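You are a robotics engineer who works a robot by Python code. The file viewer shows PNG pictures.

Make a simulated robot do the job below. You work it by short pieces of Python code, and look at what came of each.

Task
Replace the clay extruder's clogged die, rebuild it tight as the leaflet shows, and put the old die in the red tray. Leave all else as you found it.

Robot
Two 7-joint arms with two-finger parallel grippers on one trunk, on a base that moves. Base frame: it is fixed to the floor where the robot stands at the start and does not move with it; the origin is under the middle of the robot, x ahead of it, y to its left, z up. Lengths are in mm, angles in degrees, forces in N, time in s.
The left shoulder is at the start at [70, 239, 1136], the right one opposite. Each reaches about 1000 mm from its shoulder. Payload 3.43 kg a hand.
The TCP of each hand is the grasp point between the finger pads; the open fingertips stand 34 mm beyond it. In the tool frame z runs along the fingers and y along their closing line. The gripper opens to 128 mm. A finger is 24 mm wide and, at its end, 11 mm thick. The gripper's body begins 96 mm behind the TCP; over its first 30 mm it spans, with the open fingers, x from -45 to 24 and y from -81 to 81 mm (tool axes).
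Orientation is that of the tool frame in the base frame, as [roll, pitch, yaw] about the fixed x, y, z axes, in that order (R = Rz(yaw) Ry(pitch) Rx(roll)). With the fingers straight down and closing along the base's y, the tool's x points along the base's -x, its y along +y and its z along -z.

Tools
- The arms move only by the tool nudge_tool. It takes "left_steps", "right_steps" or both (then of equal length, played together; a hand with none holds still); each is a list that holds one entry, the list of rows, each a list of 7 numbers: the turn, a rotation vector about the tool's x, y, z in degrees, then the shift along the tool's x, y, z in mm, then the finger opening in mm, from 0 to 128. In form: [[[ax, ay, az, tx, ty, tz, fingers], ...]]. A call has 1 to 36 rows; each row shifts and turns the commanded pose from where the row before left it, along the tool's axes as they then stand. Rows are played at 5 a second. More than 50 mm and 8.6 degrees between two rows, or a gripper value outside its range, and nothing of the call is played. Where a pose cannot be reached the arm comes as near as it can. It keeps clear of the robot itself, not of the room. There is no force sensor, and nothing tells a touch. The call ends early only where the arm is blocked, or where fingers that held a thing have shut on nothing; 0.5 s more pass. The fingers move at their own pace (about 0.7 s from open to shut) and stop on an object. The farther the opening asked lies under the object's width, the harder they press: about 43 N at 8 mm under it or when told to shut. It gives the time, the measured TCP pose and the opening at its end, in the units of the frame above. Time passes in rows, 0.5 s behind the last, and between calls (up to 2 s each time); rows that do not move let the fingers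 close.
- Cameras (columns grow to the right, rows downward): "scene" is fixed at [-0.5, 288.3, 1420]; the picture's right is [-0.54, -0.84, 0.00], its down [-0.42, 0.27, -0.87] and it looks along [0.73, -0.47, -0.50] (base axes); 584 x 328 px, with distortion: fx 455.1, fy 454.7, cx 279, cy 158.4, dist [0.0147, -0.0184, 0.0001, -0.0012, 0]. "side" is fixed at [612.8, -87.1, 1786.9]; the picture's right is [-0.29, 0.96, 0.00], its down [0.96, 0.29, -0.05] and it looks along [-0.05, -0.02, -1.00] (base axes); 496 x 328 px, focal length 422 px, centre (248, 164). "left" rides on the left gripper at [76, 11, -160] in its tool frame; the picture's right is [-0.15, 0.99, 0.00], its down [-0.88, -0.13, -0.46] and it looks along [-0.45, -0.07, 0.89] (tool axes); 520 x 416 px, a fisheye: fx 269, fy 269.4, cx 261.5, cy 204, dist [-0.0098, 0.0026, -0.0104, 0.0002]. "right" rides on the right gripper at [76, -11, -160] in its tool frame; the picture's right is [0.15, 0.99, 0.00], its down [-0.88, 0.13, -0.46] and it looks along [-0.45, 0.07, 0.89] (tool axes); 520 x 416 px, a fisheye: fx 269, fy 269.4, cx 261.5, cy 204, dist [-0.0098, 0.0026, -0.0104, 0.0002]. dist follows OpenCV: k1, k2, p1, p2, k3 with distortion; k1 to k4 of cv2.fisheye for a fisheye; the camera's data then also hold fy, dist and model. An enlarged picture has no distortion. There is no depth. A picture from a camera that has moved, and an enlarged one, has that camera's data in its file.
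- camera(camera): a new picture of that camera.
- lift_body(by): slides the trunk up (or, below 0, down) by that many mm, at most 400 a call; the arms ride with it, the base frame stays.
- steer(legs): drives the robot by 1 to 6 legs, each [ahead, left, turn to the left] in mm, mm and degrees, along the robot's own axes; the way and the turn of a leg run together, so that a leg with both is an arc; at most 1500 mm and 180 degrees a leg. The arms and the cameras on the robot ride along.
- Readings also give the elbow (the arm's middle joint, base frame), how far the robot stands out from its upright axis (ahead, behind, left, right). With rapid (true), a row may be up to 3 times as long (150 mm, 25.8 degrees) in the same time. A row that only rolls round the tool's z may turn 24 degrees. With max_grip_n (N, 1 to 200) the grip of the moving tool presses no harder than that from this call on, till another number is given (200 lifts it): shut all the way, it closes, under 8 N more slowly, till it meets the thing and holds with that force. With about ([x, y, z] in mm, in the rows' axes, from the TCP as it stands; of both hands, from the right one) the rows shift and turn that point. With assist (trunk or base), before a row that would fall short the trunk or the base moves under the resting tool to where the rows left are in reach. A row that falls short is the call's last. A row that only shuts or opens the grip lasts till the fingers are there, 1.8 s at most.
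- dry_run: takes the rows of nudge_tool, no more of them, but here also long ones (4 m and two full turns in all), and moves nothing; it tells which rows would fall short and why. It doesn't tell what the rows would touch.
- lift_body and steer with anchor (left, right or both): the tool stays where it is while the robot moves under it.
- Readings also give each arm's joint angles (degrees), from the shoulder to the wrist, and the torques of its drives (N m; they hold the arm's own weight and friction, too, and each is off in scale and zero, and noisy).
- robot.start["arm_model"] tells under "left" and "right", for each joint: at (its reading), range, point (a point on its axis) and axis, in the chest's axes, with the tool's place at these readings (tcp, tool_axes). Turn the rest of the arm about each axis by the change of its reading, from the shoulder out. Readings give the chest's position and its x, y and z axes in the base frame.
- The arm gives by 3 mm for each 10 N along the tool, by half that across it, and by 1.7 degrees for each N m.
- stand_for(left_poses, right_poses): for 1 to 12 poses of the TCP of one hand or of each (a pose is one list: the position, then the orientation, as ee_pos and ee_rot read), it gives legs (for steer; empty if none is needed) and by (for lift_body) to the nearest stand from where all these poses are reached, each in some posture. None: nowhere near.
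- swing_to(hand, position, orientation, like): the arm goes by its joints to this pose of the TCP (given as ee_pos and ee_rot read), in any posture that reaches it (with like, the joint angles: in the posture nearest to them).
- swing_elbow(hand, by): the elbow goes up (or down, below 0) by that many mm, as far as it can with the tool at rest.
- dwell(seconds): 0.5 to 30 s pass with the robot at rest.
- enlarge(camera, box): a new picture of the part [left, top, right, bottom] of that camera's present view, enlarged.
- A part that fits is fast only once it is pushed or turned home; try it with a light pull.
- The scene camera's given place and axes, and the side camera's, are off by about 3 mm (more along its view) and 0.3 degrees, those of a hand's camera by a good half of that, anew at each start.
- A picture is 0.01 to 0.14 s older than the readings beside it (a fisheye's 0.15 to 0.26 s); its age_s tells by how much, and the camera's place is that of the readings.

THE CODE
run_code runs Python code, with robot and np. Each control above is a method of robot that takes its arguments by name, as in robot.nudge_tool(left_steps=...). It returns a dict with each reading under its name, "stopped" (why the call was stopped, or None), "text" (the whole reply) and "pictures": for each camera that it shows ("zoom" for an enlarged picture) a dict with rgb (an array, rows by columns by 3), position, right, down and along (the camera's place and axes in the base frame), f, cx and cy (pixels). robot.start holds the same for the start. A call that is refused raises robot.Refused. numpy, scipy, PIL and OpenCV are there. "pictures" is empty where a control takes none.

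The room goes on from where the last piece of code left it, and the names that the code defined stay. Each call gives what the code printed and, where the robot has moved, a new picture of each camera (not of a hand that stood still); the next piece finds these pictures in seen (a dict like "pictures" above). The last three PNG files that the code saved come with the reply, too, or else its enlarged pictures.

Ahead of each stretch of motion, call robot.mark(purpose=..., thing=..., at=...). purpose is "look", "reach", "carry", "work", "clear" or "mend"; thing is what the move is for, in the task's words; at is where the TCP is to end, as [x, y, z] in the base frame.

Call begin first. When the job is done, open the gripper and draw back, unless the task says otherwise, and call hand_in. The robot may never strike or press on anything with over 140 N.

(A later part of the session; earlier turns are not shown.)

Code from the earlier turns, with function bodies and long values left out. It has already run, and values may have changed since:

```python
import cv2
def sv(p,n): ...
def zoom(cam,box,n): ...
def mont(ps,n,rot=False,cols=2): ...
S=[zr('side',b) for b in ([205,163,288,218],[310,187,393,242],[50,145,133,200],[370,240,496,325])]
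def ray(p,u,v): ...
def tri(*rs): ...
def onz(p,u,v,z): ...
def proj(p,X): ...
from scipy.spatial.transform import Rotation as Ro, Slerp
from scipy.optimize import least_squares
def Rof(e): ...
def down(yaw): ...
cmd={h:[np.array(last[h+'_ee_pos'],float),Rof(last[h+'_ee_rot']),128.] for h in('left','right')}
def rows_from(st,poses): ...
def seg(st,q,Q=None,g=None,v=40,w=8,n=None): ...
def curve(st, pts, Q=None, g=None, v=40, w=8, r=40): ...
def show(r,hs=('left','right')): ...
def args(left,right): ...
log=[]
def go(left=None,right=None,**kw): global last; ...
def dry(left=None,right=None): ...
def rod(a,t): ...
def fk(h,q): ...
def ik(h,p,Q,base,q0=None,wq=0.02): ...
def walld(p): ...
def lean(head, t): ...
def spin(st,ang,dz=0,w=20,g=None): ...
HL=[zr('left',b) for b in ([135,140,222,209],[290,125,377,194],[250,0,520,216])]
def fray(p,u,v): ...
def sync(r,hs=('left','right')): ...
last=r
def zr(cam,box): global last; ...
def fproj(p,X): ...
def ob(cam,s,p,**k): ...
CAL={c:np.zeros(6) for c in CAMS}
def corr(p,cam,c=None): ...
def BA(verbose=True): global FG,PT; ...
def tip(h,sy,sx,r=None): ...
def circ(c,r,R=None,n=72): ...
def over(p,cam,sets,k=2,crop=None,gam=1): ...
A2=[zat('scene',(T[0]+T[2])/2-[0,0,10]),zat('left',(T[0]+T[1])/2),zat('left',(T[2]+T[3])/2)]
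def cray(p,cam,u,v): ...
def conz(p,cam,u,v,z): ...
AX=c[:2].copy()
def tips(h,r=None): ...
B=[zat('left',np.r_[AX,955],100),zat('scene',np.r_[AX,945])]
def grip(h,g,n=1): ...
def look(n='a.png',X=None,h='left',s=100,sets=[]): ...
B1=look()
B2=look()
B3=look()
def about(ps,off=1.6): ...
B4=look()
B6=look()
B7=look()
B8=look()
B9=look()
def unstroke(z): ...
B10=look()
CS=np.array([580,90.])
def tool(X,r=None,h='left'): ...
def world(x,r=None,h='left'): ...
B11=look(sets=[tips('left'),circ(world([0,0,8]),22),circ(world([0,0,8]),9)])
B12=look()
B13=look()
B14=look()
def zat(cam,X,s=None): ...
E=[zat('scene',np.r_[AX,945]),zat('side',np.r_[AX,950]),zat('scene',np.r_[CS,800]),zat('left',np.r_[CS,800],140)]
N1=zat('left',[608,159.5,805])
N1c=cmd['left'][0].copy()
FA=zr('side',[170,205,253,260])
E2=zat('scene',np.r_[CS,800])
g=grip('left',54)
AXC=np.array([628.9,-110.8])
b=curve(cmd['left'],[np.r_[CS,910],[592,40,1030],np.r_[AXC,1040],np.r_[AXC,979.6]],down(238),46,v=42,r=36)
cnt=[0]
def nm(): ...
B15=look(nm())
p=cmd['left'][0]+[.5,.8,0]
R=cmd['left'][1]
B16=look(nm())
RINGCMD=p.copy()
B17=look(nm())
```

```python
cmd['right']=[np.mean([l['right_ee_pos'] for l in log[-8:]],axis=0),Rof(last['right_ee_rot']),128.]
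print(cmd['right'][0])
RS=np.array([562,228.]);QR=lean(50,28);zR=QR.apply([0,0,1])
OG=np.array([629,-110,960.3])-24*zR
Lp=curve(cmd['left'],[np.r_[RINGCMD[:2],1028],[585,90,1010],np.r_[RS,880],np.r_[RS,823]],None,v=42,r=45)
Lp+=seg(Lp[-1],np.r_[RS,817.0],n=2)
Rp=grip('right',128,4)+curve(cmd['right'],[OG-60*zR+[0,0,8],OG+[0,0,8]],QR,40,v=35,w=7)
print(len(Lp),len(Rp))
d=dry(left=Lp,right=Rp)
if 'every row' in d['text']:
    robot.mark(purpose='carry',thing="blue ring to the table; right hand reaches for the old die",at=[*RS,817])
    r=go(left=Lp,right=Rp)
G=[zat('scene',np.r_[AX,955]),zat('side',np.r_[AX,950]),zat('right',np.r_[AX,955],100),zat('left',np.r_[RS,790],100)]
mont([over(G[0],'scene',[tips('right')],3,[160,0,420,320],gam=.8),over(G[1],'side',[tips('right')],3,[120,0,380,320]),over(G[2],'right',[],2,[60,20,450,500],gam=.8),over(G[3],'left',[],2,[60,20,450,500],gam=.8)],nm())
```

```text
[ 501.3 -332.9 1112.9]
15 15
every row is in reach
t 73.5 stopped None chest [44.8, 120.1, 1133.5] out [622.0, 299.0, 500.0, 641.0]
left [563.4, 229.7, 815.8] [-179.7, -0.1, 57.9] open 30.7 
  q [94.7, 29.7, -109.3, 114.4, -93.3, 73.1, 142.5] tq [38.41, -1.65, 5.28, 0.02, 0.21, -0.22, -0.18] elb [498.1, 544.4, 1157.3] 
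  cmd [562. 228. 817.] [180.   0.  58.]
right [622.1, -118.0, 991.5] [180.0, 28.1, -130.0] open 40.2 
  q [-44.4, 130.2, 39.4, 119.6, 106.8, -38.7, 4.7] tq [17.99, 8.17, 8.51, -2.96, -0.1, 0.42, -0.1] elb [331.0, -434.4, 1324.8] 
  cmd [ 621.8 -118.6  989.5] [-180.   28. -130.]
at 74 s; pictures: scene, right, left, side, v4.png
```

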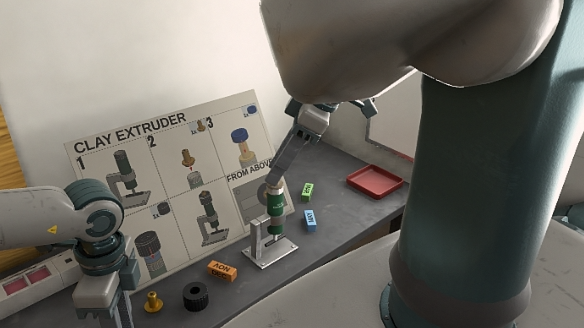

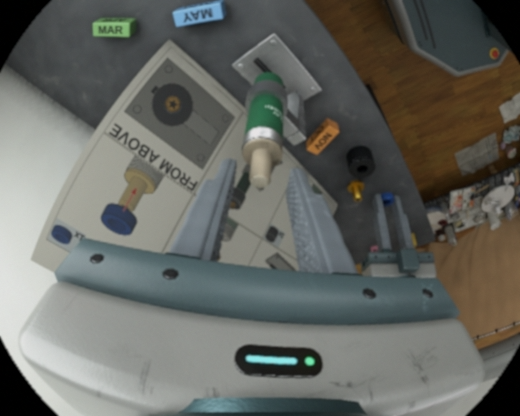

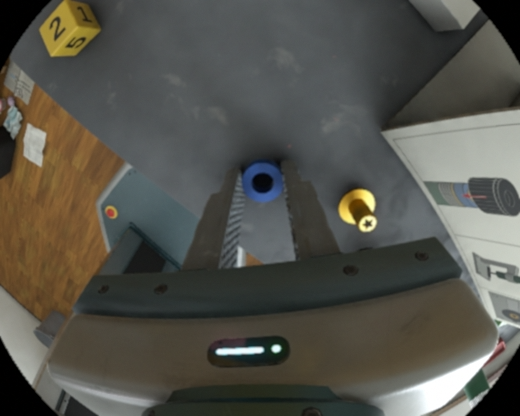

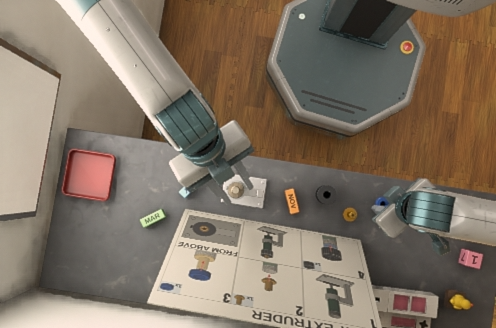

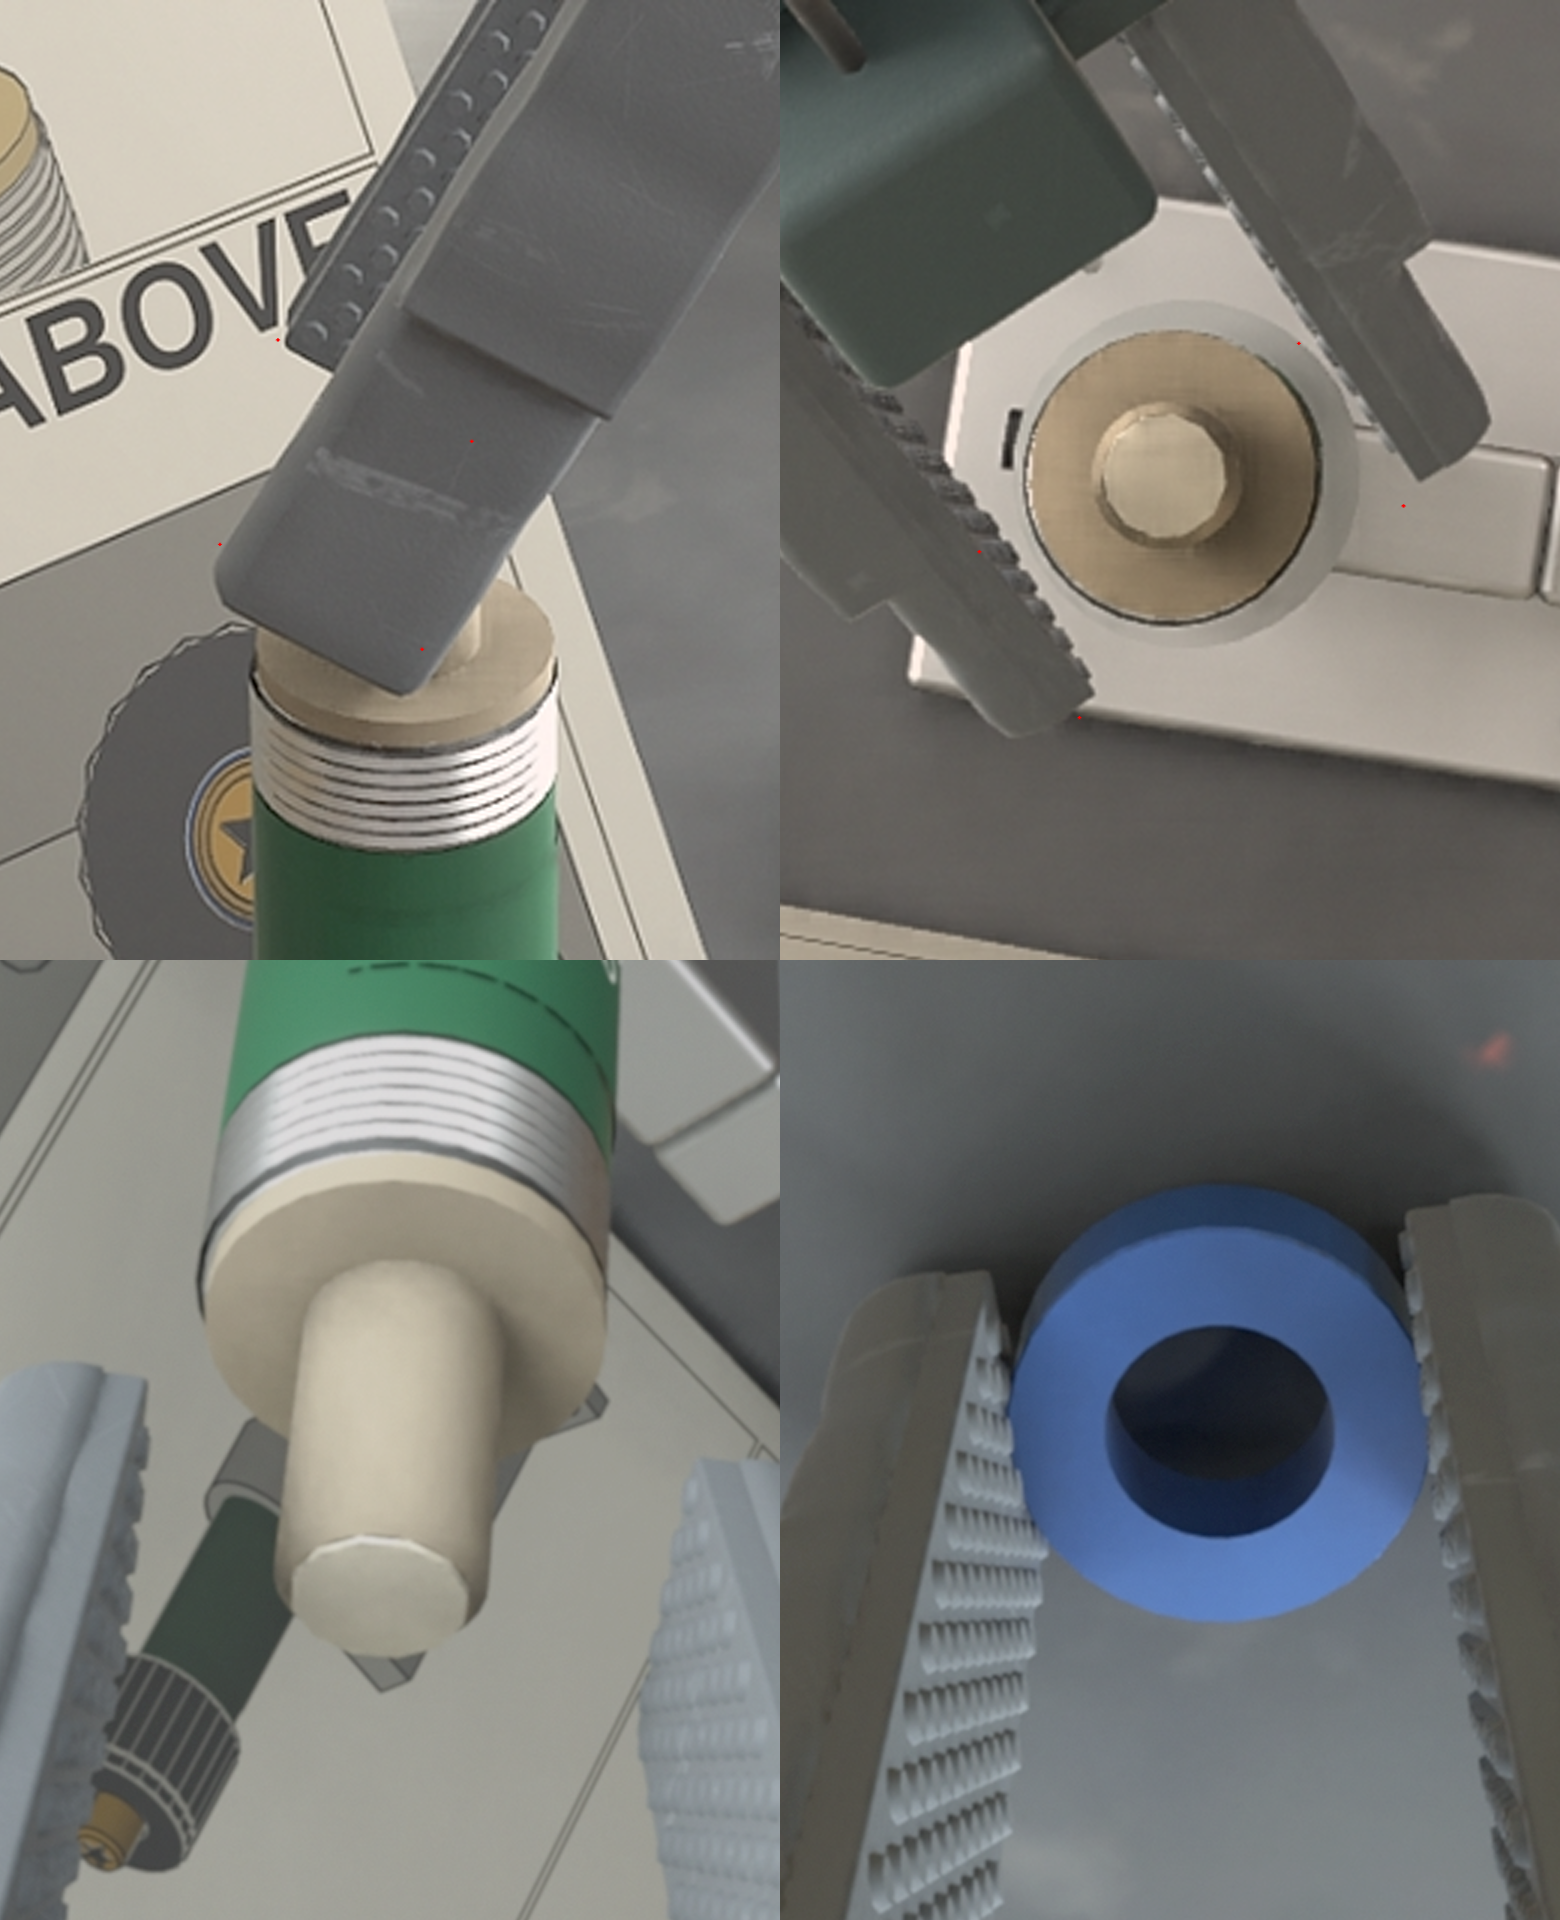

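```python
k=2280/2095
pts=[(388,355),(524,370),(560,517),(449,591),(342,493)]
W_=np.array([conz(N1,'left',u*k/3+120,v*k/3+120,818) for u,v in pts]);c=W_.mean(0)
def sang(W_):
    d=W_-W_.mean(0);return np.degrees(np.angle(np.exp(5j*np.arctan2(d[:,1],d[:,0])).sum()))/5
print('new star',c,sang(W_),'cmd',N1c,N1['r']['left_ee_pos'])
real=np.array([conz(S[0],'side',*uv,787)[:2] for uv in [(124,61),(369,99),(344,268),(97,231)]],np.float32)
H=cv2.getPerspectiveTransform(np.float32([(1205,25),(2054,176),(1986,549),(1068,386)]),real)
sp=cv2.perspectiveTransform(np.float32([[(1446,222),(1496,245),(1483,277),(1424,277),(1400,243)]]),H)[0]
print('leaflet star',sp.mean(0),sang(sp))
# camera model in the tool frame (no reading noise)
def mount(h,pics):
    Ms=[];ps=[]
    for p in pics:
        R=Rof(p['r'][h+'_ee_rot']);Ms.append((R.inv().as_matrix()@np.array([p['right'],p['down'],p['along']]).T));ps.append(R.inv().apply(p['position']-p['r'][h+'_ee_pos']))
    M=Ro.from_matrix(Ms).mean().as_matrix();print(np.mean(ps,0),np.std(ps,0));return dict(position=np.mean(ps,0),right=M[:,0],down=M[:,1],along=M[:,2])
LP=[B,B1,B2,B3,B4,B6,B7,B8,B9,B10,B11,B12,B13,B14,B15,B16,B17]
ML=mount('left',[x[0] for x in LP])
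def tp(p): q=dict(p);q.update(ML);return q
# fit to finger corners
fo=[(HL[0],127.7,-1,1,293,286),(HL[0],127.7,-1,-1,336,427),(HL[1],127.7,1,1,296,244),(HL[1],127.7,1,-1,297,393),(A2[1],75.2,1,1,250,193),(A2[2],75.2,-1,1,268,187),(A2[2],75.2,-1,-1,305,346.5)]
for Bx,o,a,b in [(B11,57,(105,303),(875,192)),(B15,47.6,(176,349),(822,256)),(B17,30.7,(290,483),(708,421)),(B8,42,(147,279),(722,196))]:
    fo+=[(Bx[0],o,-1,1,a[0]/2+20,a[1]/2+20),(Bx[0],o,1,1,b[0]/2+20,b[1]/2+20)]
def f(x):
    return np.r_[np.concatenate([proj(corr(tp(p),'left',x[:6]),[sx*12,sy*(o/2+x[6]),34])-[u,v] for p,o,sy,sx,u,v in fo]),(x[:6]-CAL['left'])/[1,1,1.5,.1,.1,.1],(x[6]-.8)/.5]
s=least_squares(f,np.r_[CAL['left'],.8]);print(s.x*100,s.fun)
CL=s.x[:6]
def tcam(p): return corr(tp(p),'left',CL)
def intool(p,u,v,z): return onz(tcam(p),u,v,z)
print('ring centre in tool',intool(B17[0],520/2+20,637/2+20,25.4),'cap',intool(B12[0],508/2+20,551/2+20,10))
N2=zat('left',[608,159.5,805]);mont([over(N2,'left',[],2)],nm(),cols=1)
```

```text
new star [609.7 161.5 818. ] 7.663778642906378 cmd [580.  90. 830.] [580.1, 92.2, 830.5]
leaflet star [ 628.4 -109.3] -12.464469
[  75.9   11.7 -159.9] [1.2 0.7 0.8]
[-158.1  -32.8 -234.8   -0.7   -2.7   15.    94.4] [ 0.1 -0.9  1.1 -0.6  0.4 -2.7  0.4  3.8  0.9 -0.5 -0.4  1.6  1.4 -2.6
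 -0.5  0.7 -0.6  0.5 -0.2 -0.2 -0.5 -0.4 -1.3 -0.1 -0.3  0.5 -0.3  0.5
 -0.3  0.5  0.   0.5  0.2  0.1  1.   1.4  0.3]
ring centre in tool [ 0.2  0.  25.4] cap [ 1.9  0.1 10. ]
at 74 s; pictures: v5.png
```

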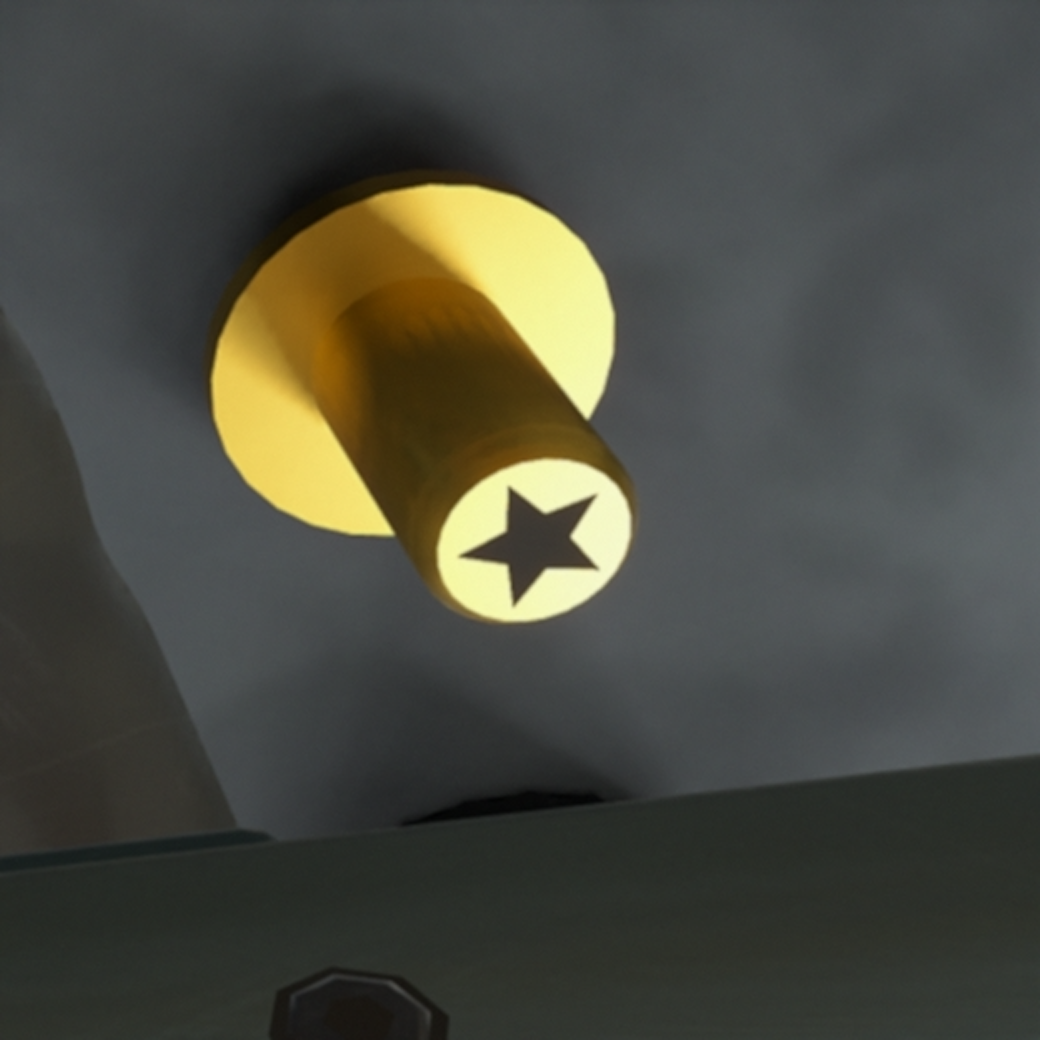

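```python
def wray(p,u,v,pos,R):
    o,d=ray(tcam(p),u,v);return pos+R.apply(o),R.apply(d)
uv=np.mean(pts,0)*k/3+120
X,e=tri(wray(N1,*uv,N1c,down(238)),wray(N2,535.5/2,541/2,cmd['left'][0],down(238)));print(X,e)
ND=X[:2].copy()
OG=cmd['right'][0]+[1.1,-.95,-10.0]
robot.mark(purpose='reach',thing="old die (right hand), new die (left hand)",at=list(OG))
r=go(left=grip('left',44),max_grip_n=200)
# fingertips 5 mm over the flange
NZ=X[2]-27.4+5+34;print(NZ)
Lp=curve(cmd['left'],[np.r_[RS,872],np.r_[ND,872],np.r_[ND,NZ]],down(256),32,v=28,r=22)
Rp=seg(cmd['right'],OG,None,26,n=3)
r=go(left=Lp,right=Rp)
G=[zat('scene',np.r_[AX,955]),zat('side',np.r_[AX,950]),zat('right',np.r_[AX,955],100),zat('left',np.r_[ND,800],100)]
mont([over(G[0],'scene',[],3,[160,0,420,320],gam=.8),over(G[1],'side',[],3,[120,0,380,320]),over(G[2],'right',[],2,[60,20,450,500],gam=.8),over(G[3],'left',[],2,[60,20,450,500],gam=.8)],nm())
```

```text
[608.3 159.6 815.5] [0.7, 0.7]
t 74.2 stopped None chest [44.8, 120.2, 1133.5] out [622.0, 299.0, 501.0, 641.0]
left [563.2, 229.8, 816.1] [180.0, -0.1, 57.9] open 44.3 
  q [94.8, 29.8, -109.2, 114.7, -93.6, 73.0, 142.7] tq [38.06, -1.47, 5.5, 0.24, 0.19, -0.22, -0.17] elb [499.0, 545.9, 1157.6] 
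  cmd [562. 228. 817.] [180.   0.  58.]
827.0668957364043
t 76.5 stopped None chest [45.2, 119.9, 1135.5] out [638.0, 299.0, 425.0, 642.0]
left [608.8, 159.7, 827.5] [179.9, 0.1, 75.6] open 31.4 
  q [94.4, 19.8, -107.0, 101.7, -89.3, 74.0, 156.9] tq [39.98, -1.01, 5.48, -0.21, 0.03, -0.33, -0.14] elb [518.5, 475.2, 1156.8] 
  cmd [608.3 159.6 827.1] [180.   0.  76.]
right [622.0, -119.5, 981.4] [179.9, 28.1, -130.0] open 26.0 
  q [-45.4, 130.2, 38.8, 119.7, 105.6, -37.5, 4.9] tq [17.38, 7.98, 8.07, -3.38, -0.08, 0.47, -0.11] elb [336.2, -433.0, 1321.8] 
  cmd [ 622.9 -119.6  979.5] [-180.   28. -130.]
at 77 s; pictures: scene, right, left, side, v6.png
```

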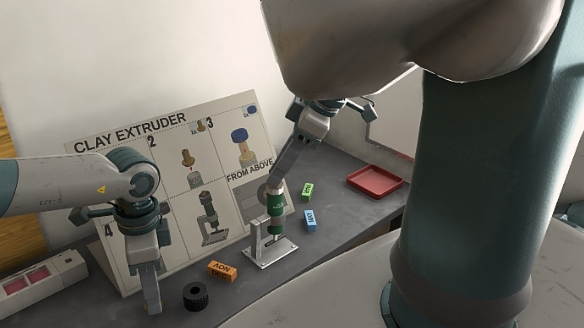

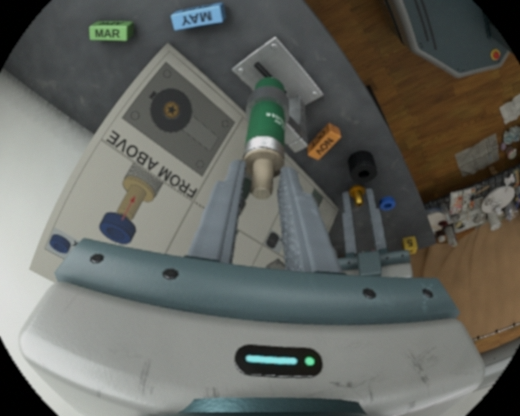

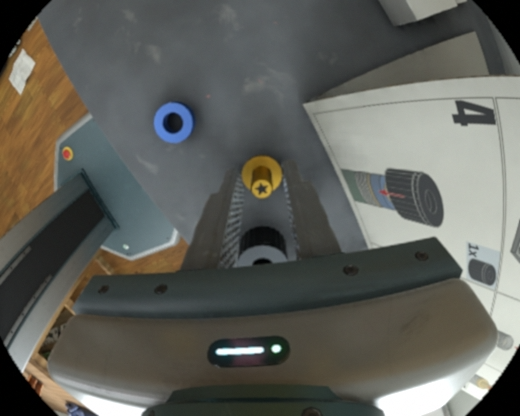

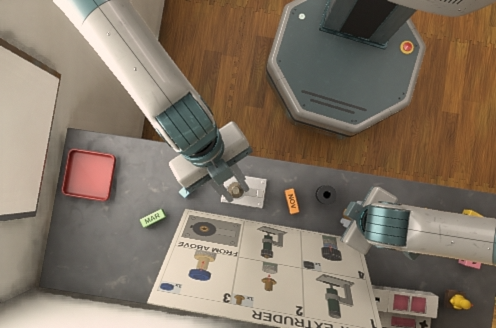

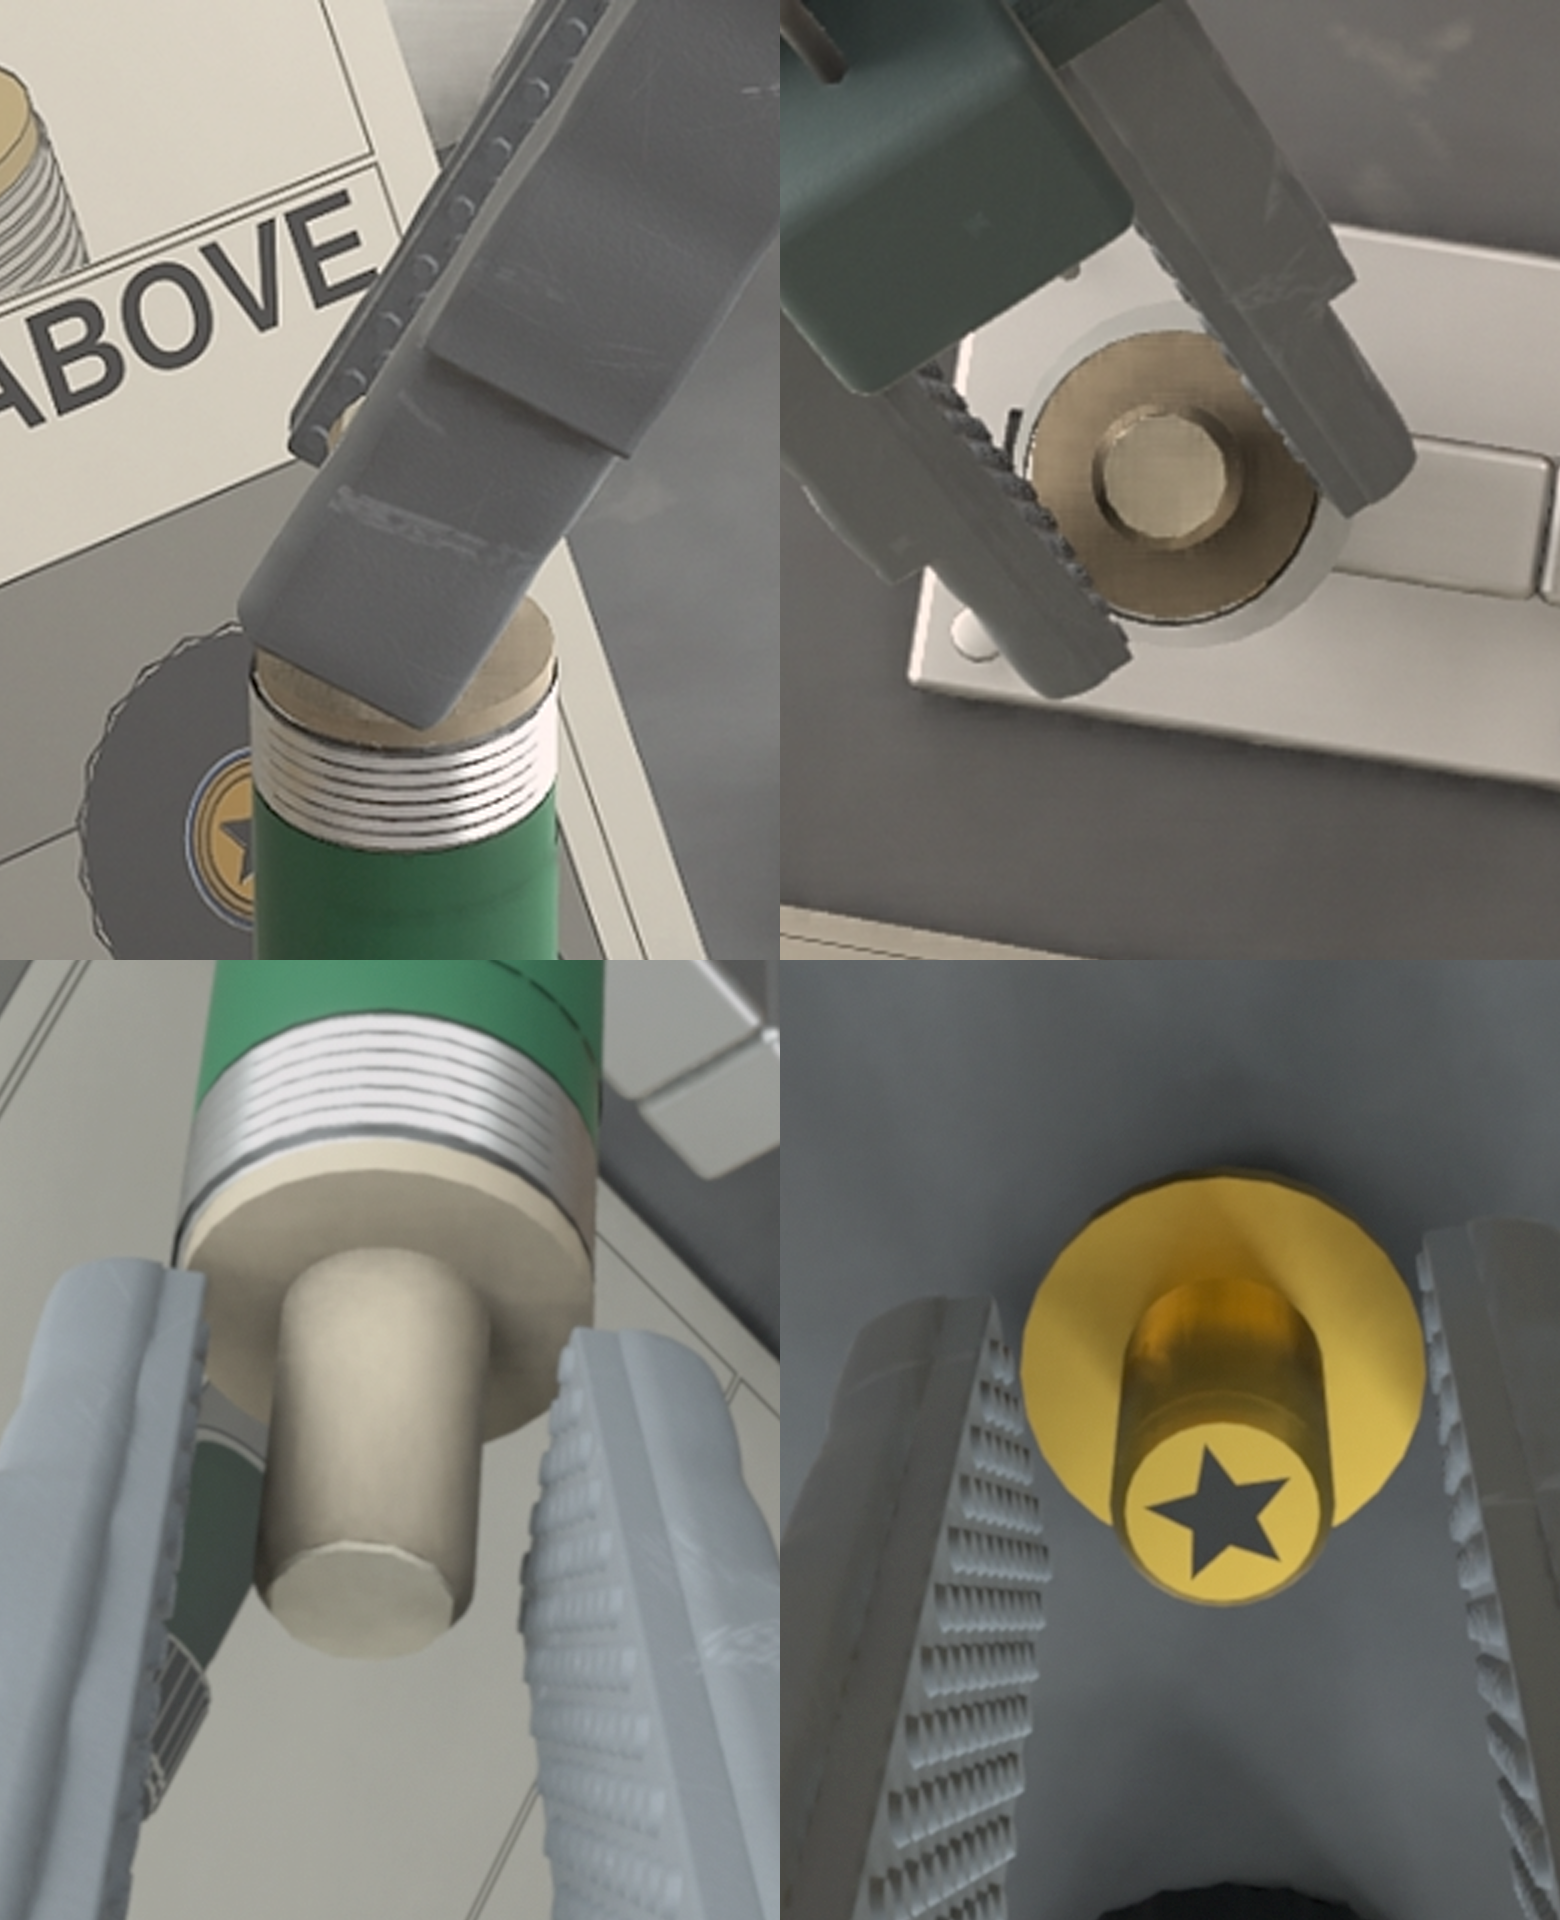

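```python
robot.mark(purpose='work',thing="pull the old die out of the barrel",at=list(OG+[0,0,8]))
gr=grip('right',0)
r=go(left=grip('left',0),right=gr+seg(gr[-1],OG+[0,0,8],n=3),max_grip_n=30)
G2=[zat('scene',np.r_[AX,955]),zat('side',np.r_[AX,950]),zat('right',np.r_[AX,955],100),zat('left',np.r_[ND,800],100)]
def quad(G,sets=[]): mont([over(G[0],'scene',sets,3,[160,0,420,320],gam=.8),over(G[1],'side',sets,3,[120,0,380,320]),over(G[2],'right',[],2,[60,20,450,500],gam=.8),over(G[3],'left',[],2,[60,20,450,500],gam=.8)],nm())
quad(G2)
```

```text
t 78.9 stopped None chest [45.3, 119.9, 1135.5] out [638.0, 299.0, 424.0, 642.0]
left [608.4, 159.4, 827.5] [-179.7, -0.2, 75.6] open 14.5 
  q [94.4, 19.6, -107.0, 101.5, -89.0, 74.2, 156.8] tq [41.11, -0.77, 5.52, -0.17, 0.07, -0.3, -0.11] elb [524.2, 476.4, 1156.9] 
  cmd [608.3 159.6 827.1] [180.   0.  76.]
right [623.4, -117.8, 989.1] [-180.0, 28.0, -130.0] open 14.8 
  q [-44.7, 130.1, 39.2, 119.5, 106.7, -38.3, 4.4] tq [18.28, 7.49, 8.42, -3.03, -0.17, 0.6, -0.09] elb [333.8, -435.2, 1328.1] 
  cmd [ 622.9 -119.6  987.5] [-180.   28. -130.]
at 79 s; pictures: scene, right, left, side, v7.png
```

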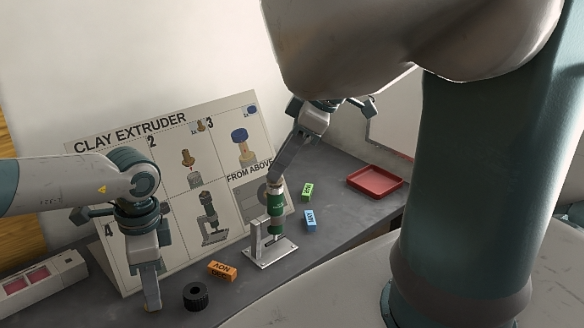

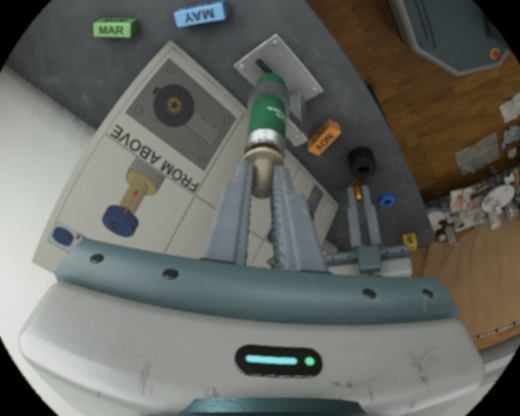

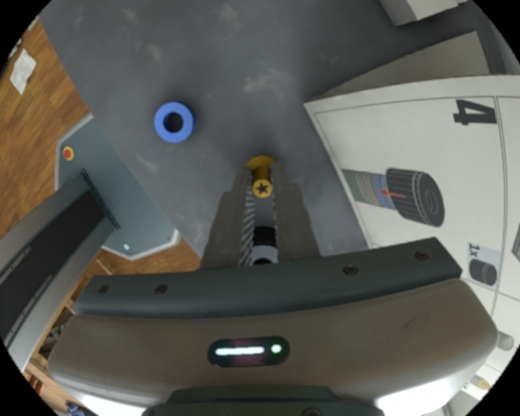

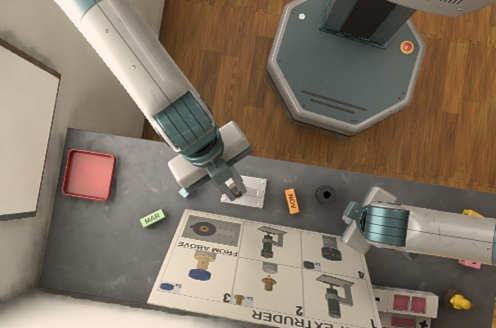

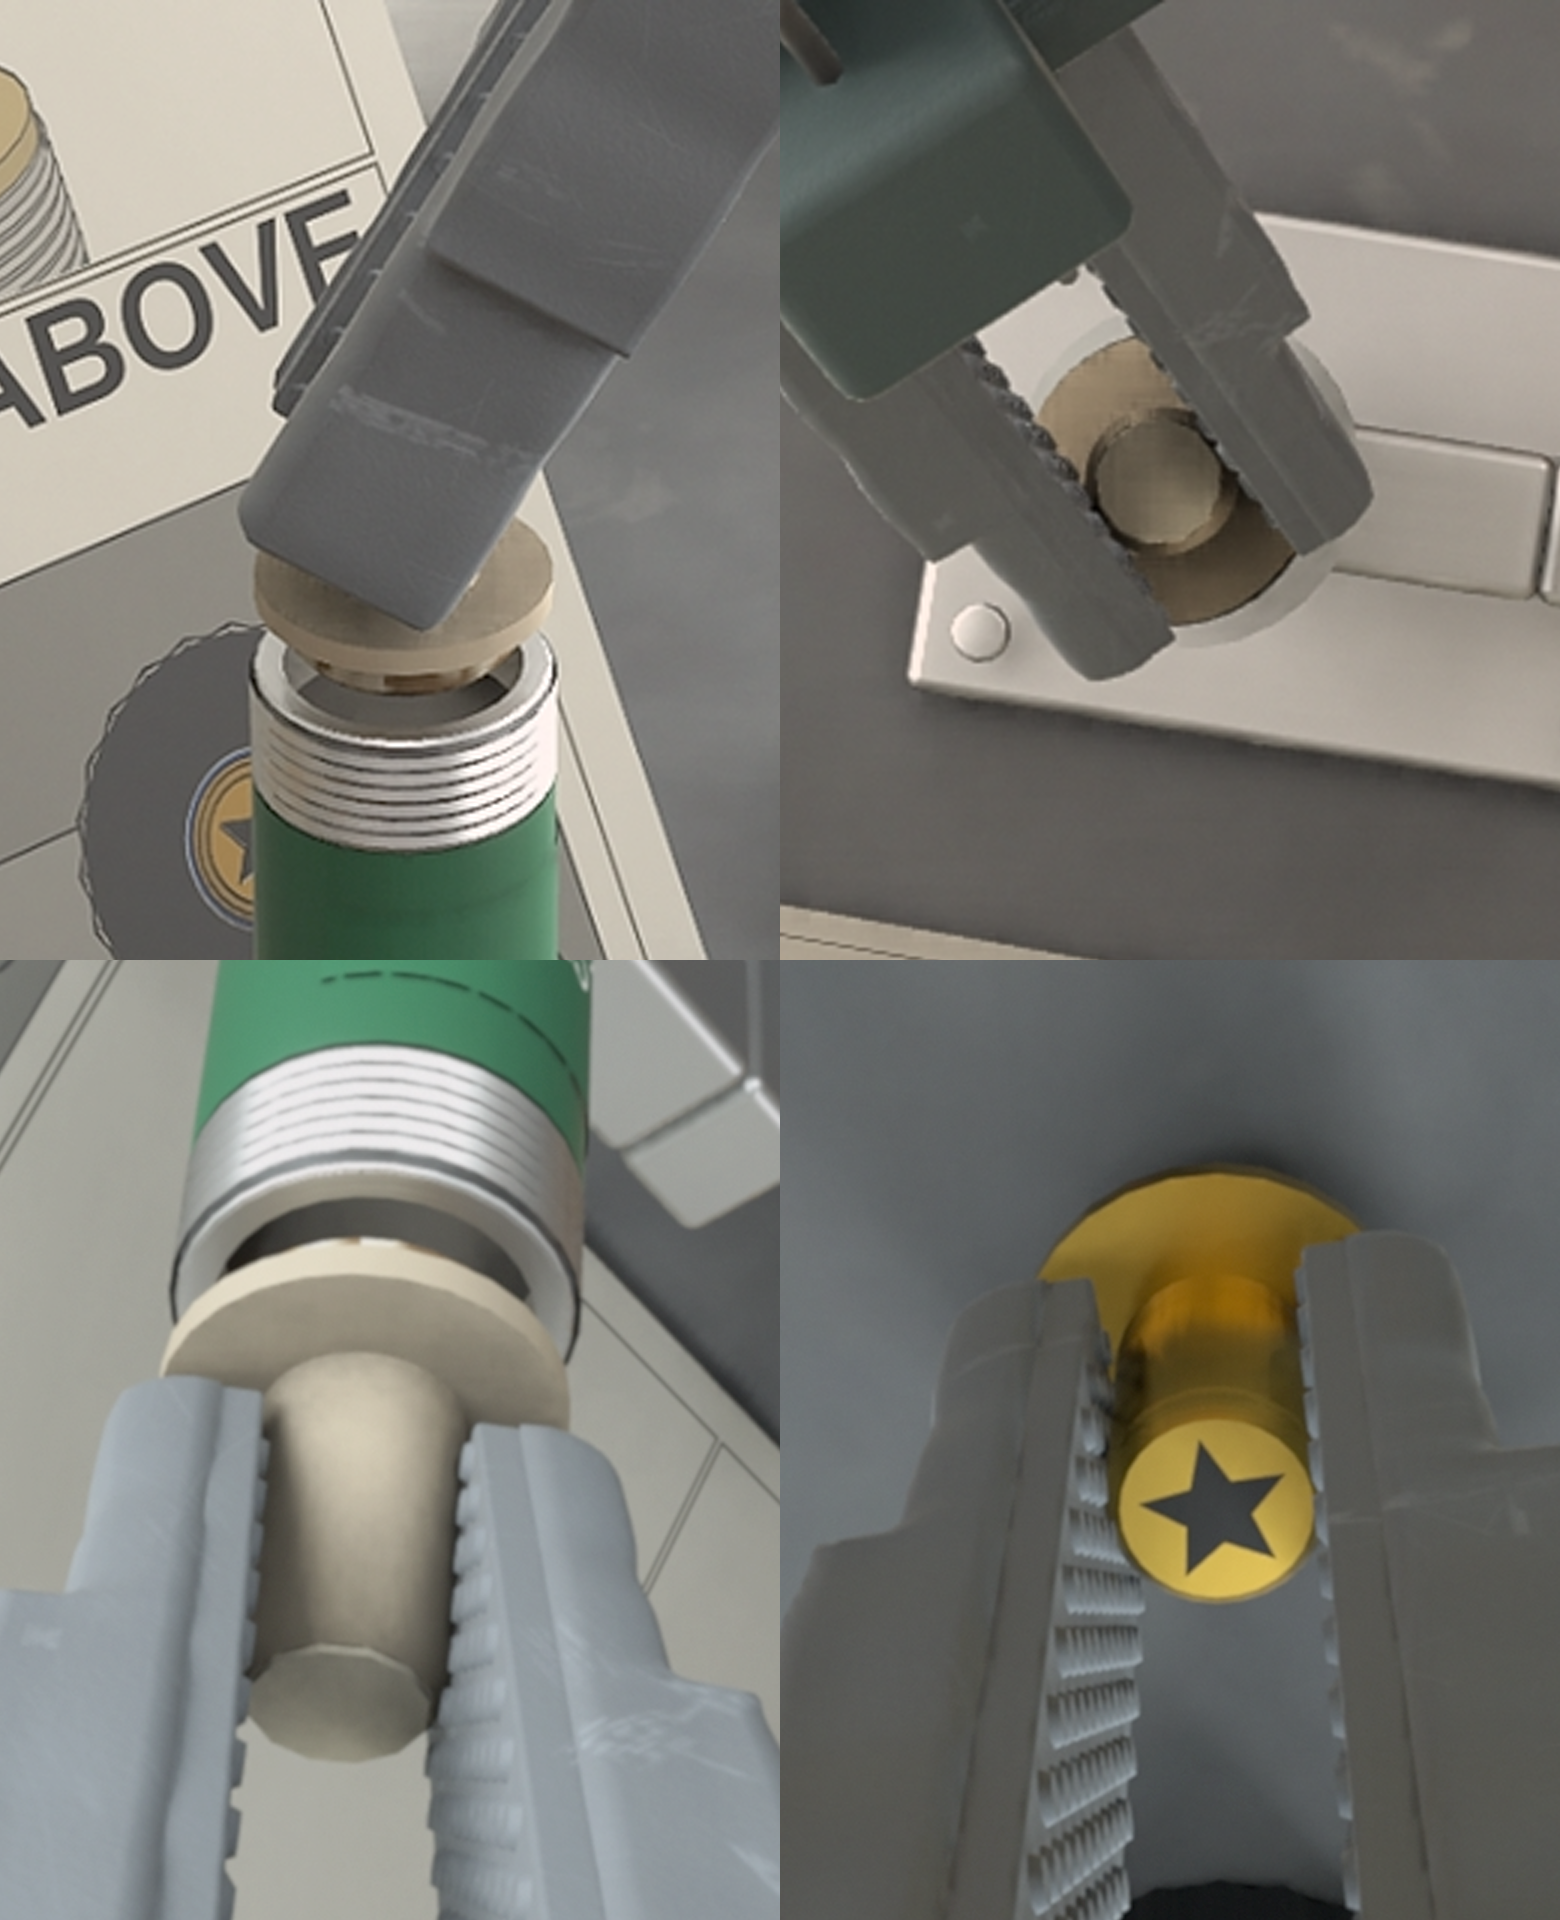

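```python
print('die in tool',intool(G2[3],(1216-780)/2+60,(1508-960)/2+20,11.6))
base=(41,120,0,1135)
print(ik('right',[640,-300,1020],lean(45,28),base,last['right_joint angles']))
Rp=curve(cmd['right'],[OG+[0,0,42],[640,-300,1020]],lean(45,28),v=36,r=25)
T_=np.r_[RINGCMD[:2],989.5]
Lp=curve(cmd['left'],[np.r_[ND,900],[610,50,1020],np.r_[T_[:2],1025],T_],down(236),v=38,r=45)
d=dry(left=Lp,right=Rp);print(len(Lp),len(Rp))
if 'every row' in d['text']:
    robot.mark(purpose='carry',thing="new die to the barrel; old die away from it",at=list(T_))
    r=go(left=Lp,right=Rp)
def tri3(X=None,sets=[]):
    X=np.r_[AX,945] if X is None else X
    G=[zat('left',X,90),zat('scene',X),zat('right',X)]
    mont([over(G[0],'left',[],2,[90,20,430,500],gam=.8),over(G[1],'scene',sets,3,[180,0,406,320],gam=.8),over(G[2],'right',[],2,[90,20,430,500],gam=.8)],nm(),cols=3);return G
H1=tri3()
```

```text
die in tool [ 1.5 -0.1 11.6]
(array([-40.4, 112.9,  39.2, 103.8, 115.9, -56.3, -21. ]), np.float64(0.0066305589594030075), array([[ 110.8,  -42.4, 1135.7],
       [ 110.8, -118.5, 1135.8],
       [ 143. , -236.9, 1174. ],
       [ 249.8, -505.2, 1261.4],
       [ 360.1, -483.1, 1256.9],
       [ 561.6, -378.4, 1228.4],
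       [ 579.8, -360.1, 1179.8]]))
every row is in reach
13 8
t 82.9 stopped None chest [44.3, 117.5, 1135.6] out [665.0, 299.0, 311.0, 712.0]
left [630.3, -110.0, 989.9] [-179.7, -0.3, 55.9] open 14.5 
  q [103.3, -16.6, -95.4, 58.0, -74.5, 89.2, 129.8] tq [41.34, 3.06, 4.55, -2.27, 0.17, -0.27, -0.11] elb [502.0, 205.4, 1226.4] 
  cmd [ 629.4 -110.   989.5] [180.   0.  56.]
right [639.9, -298.1, 1021.2] [179.9, 28.1, -134.9] open 14.8 
  q [-39.3, 112.9, 39.2, 104.7, 115.7, -56.6, -20.1] tq [15.13, 14.22, 10.47, -2.34, 0.15, 0.56, -0.12] elb [249.0, -506.8, 1262.2] 
  cmd [ 640. -300. 1020.] [ 180.   28. -135.]
at 83 s; pictures: scene, right, left, side
```

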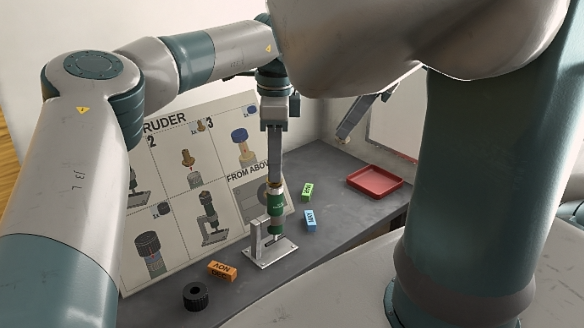

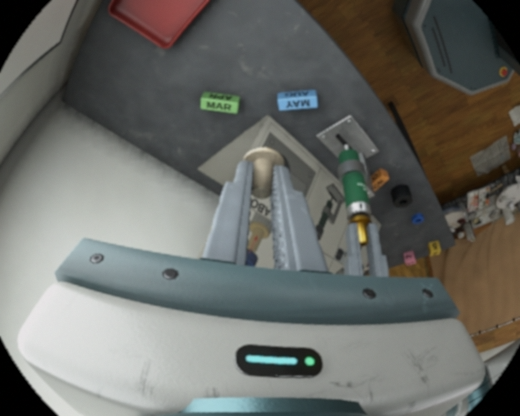

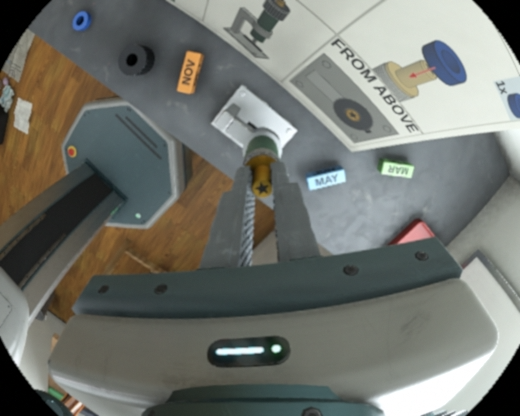

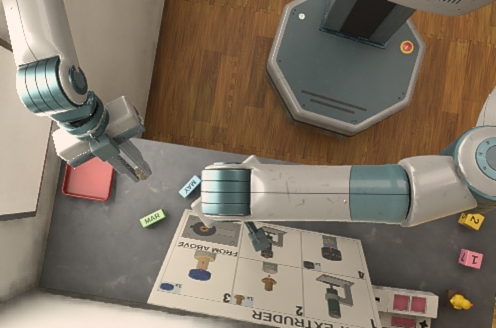

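```python
def show3(G,sets=[]): mont([over(G[0],'left',[],2,[105,20,425,500],gam=.8),over(G[1],'scene',sets,4,[215,40,375,280],gam=.8),over(G[2],'right',[],2,[100,20,420,500],gam=.8)],nm(),cols=3)
def tri3(X=None,sets=[]):
    X=np.r_[AX,945] if X is None else X
    G=[zat('left',X,90),zat('scene',X),zat('right',X)];show3(G,sets);return G
show3(H1)
```

```text
at 83 s; pictures: v9.png
```

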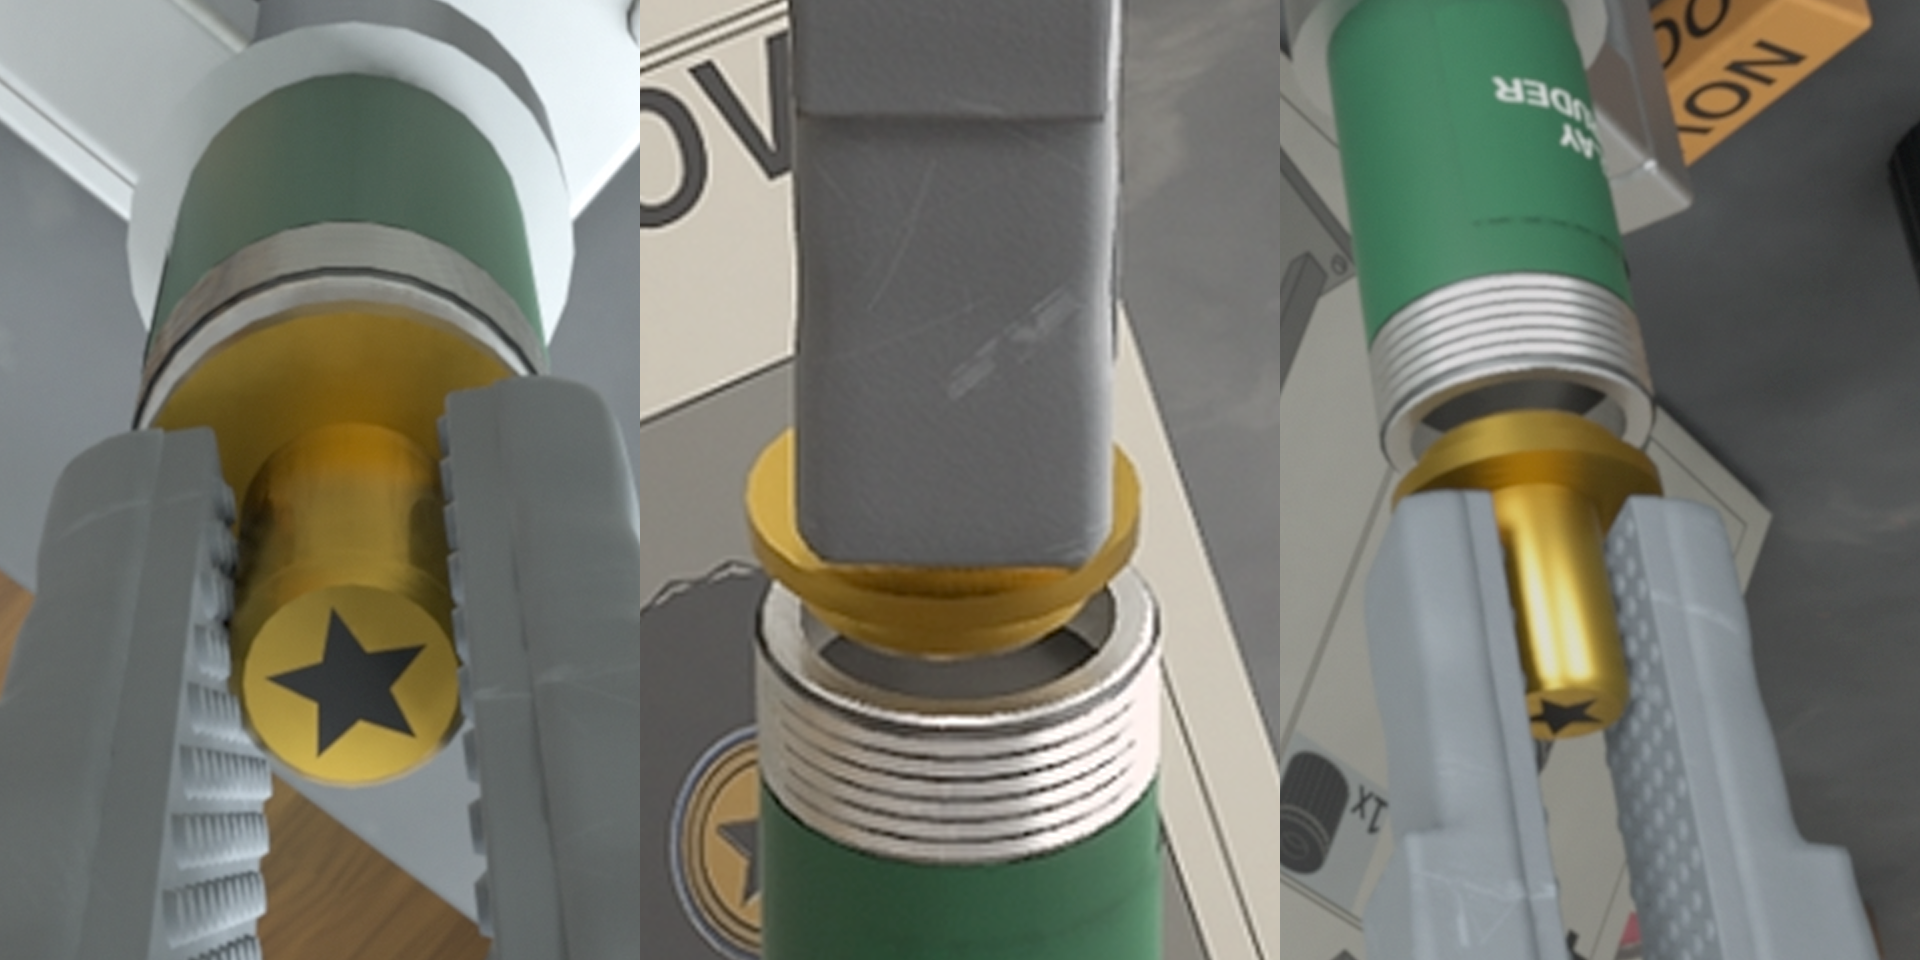

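```python
r=go(left=seg(cmd['left'],cmd['left'][0]+[-.82,-.95,-4],n=2))
H2=tri3()
```

```text
t 83.7 stopped None chest [44.4, 117.4, 1135.6] out [665.0, 299.0, 311.0, 712.0]
left [629.2, -110.5, 986.1] [-179.6, -0.3, 55.8] open 14.5 
  q [103.1, -16.6, -95.6, 58.3, -74.6, 88.9, 130.0] tq [39.83, 3.07, 4.18, -2.3, 0.04, -0.29, -0.06] elb [501.3, 207.1, 1223.4] 
  cmd [ 628.6 -111.   985.5] [180.   0.  56.]
at 84 s; pictures: scene, left, side, v10.png
```

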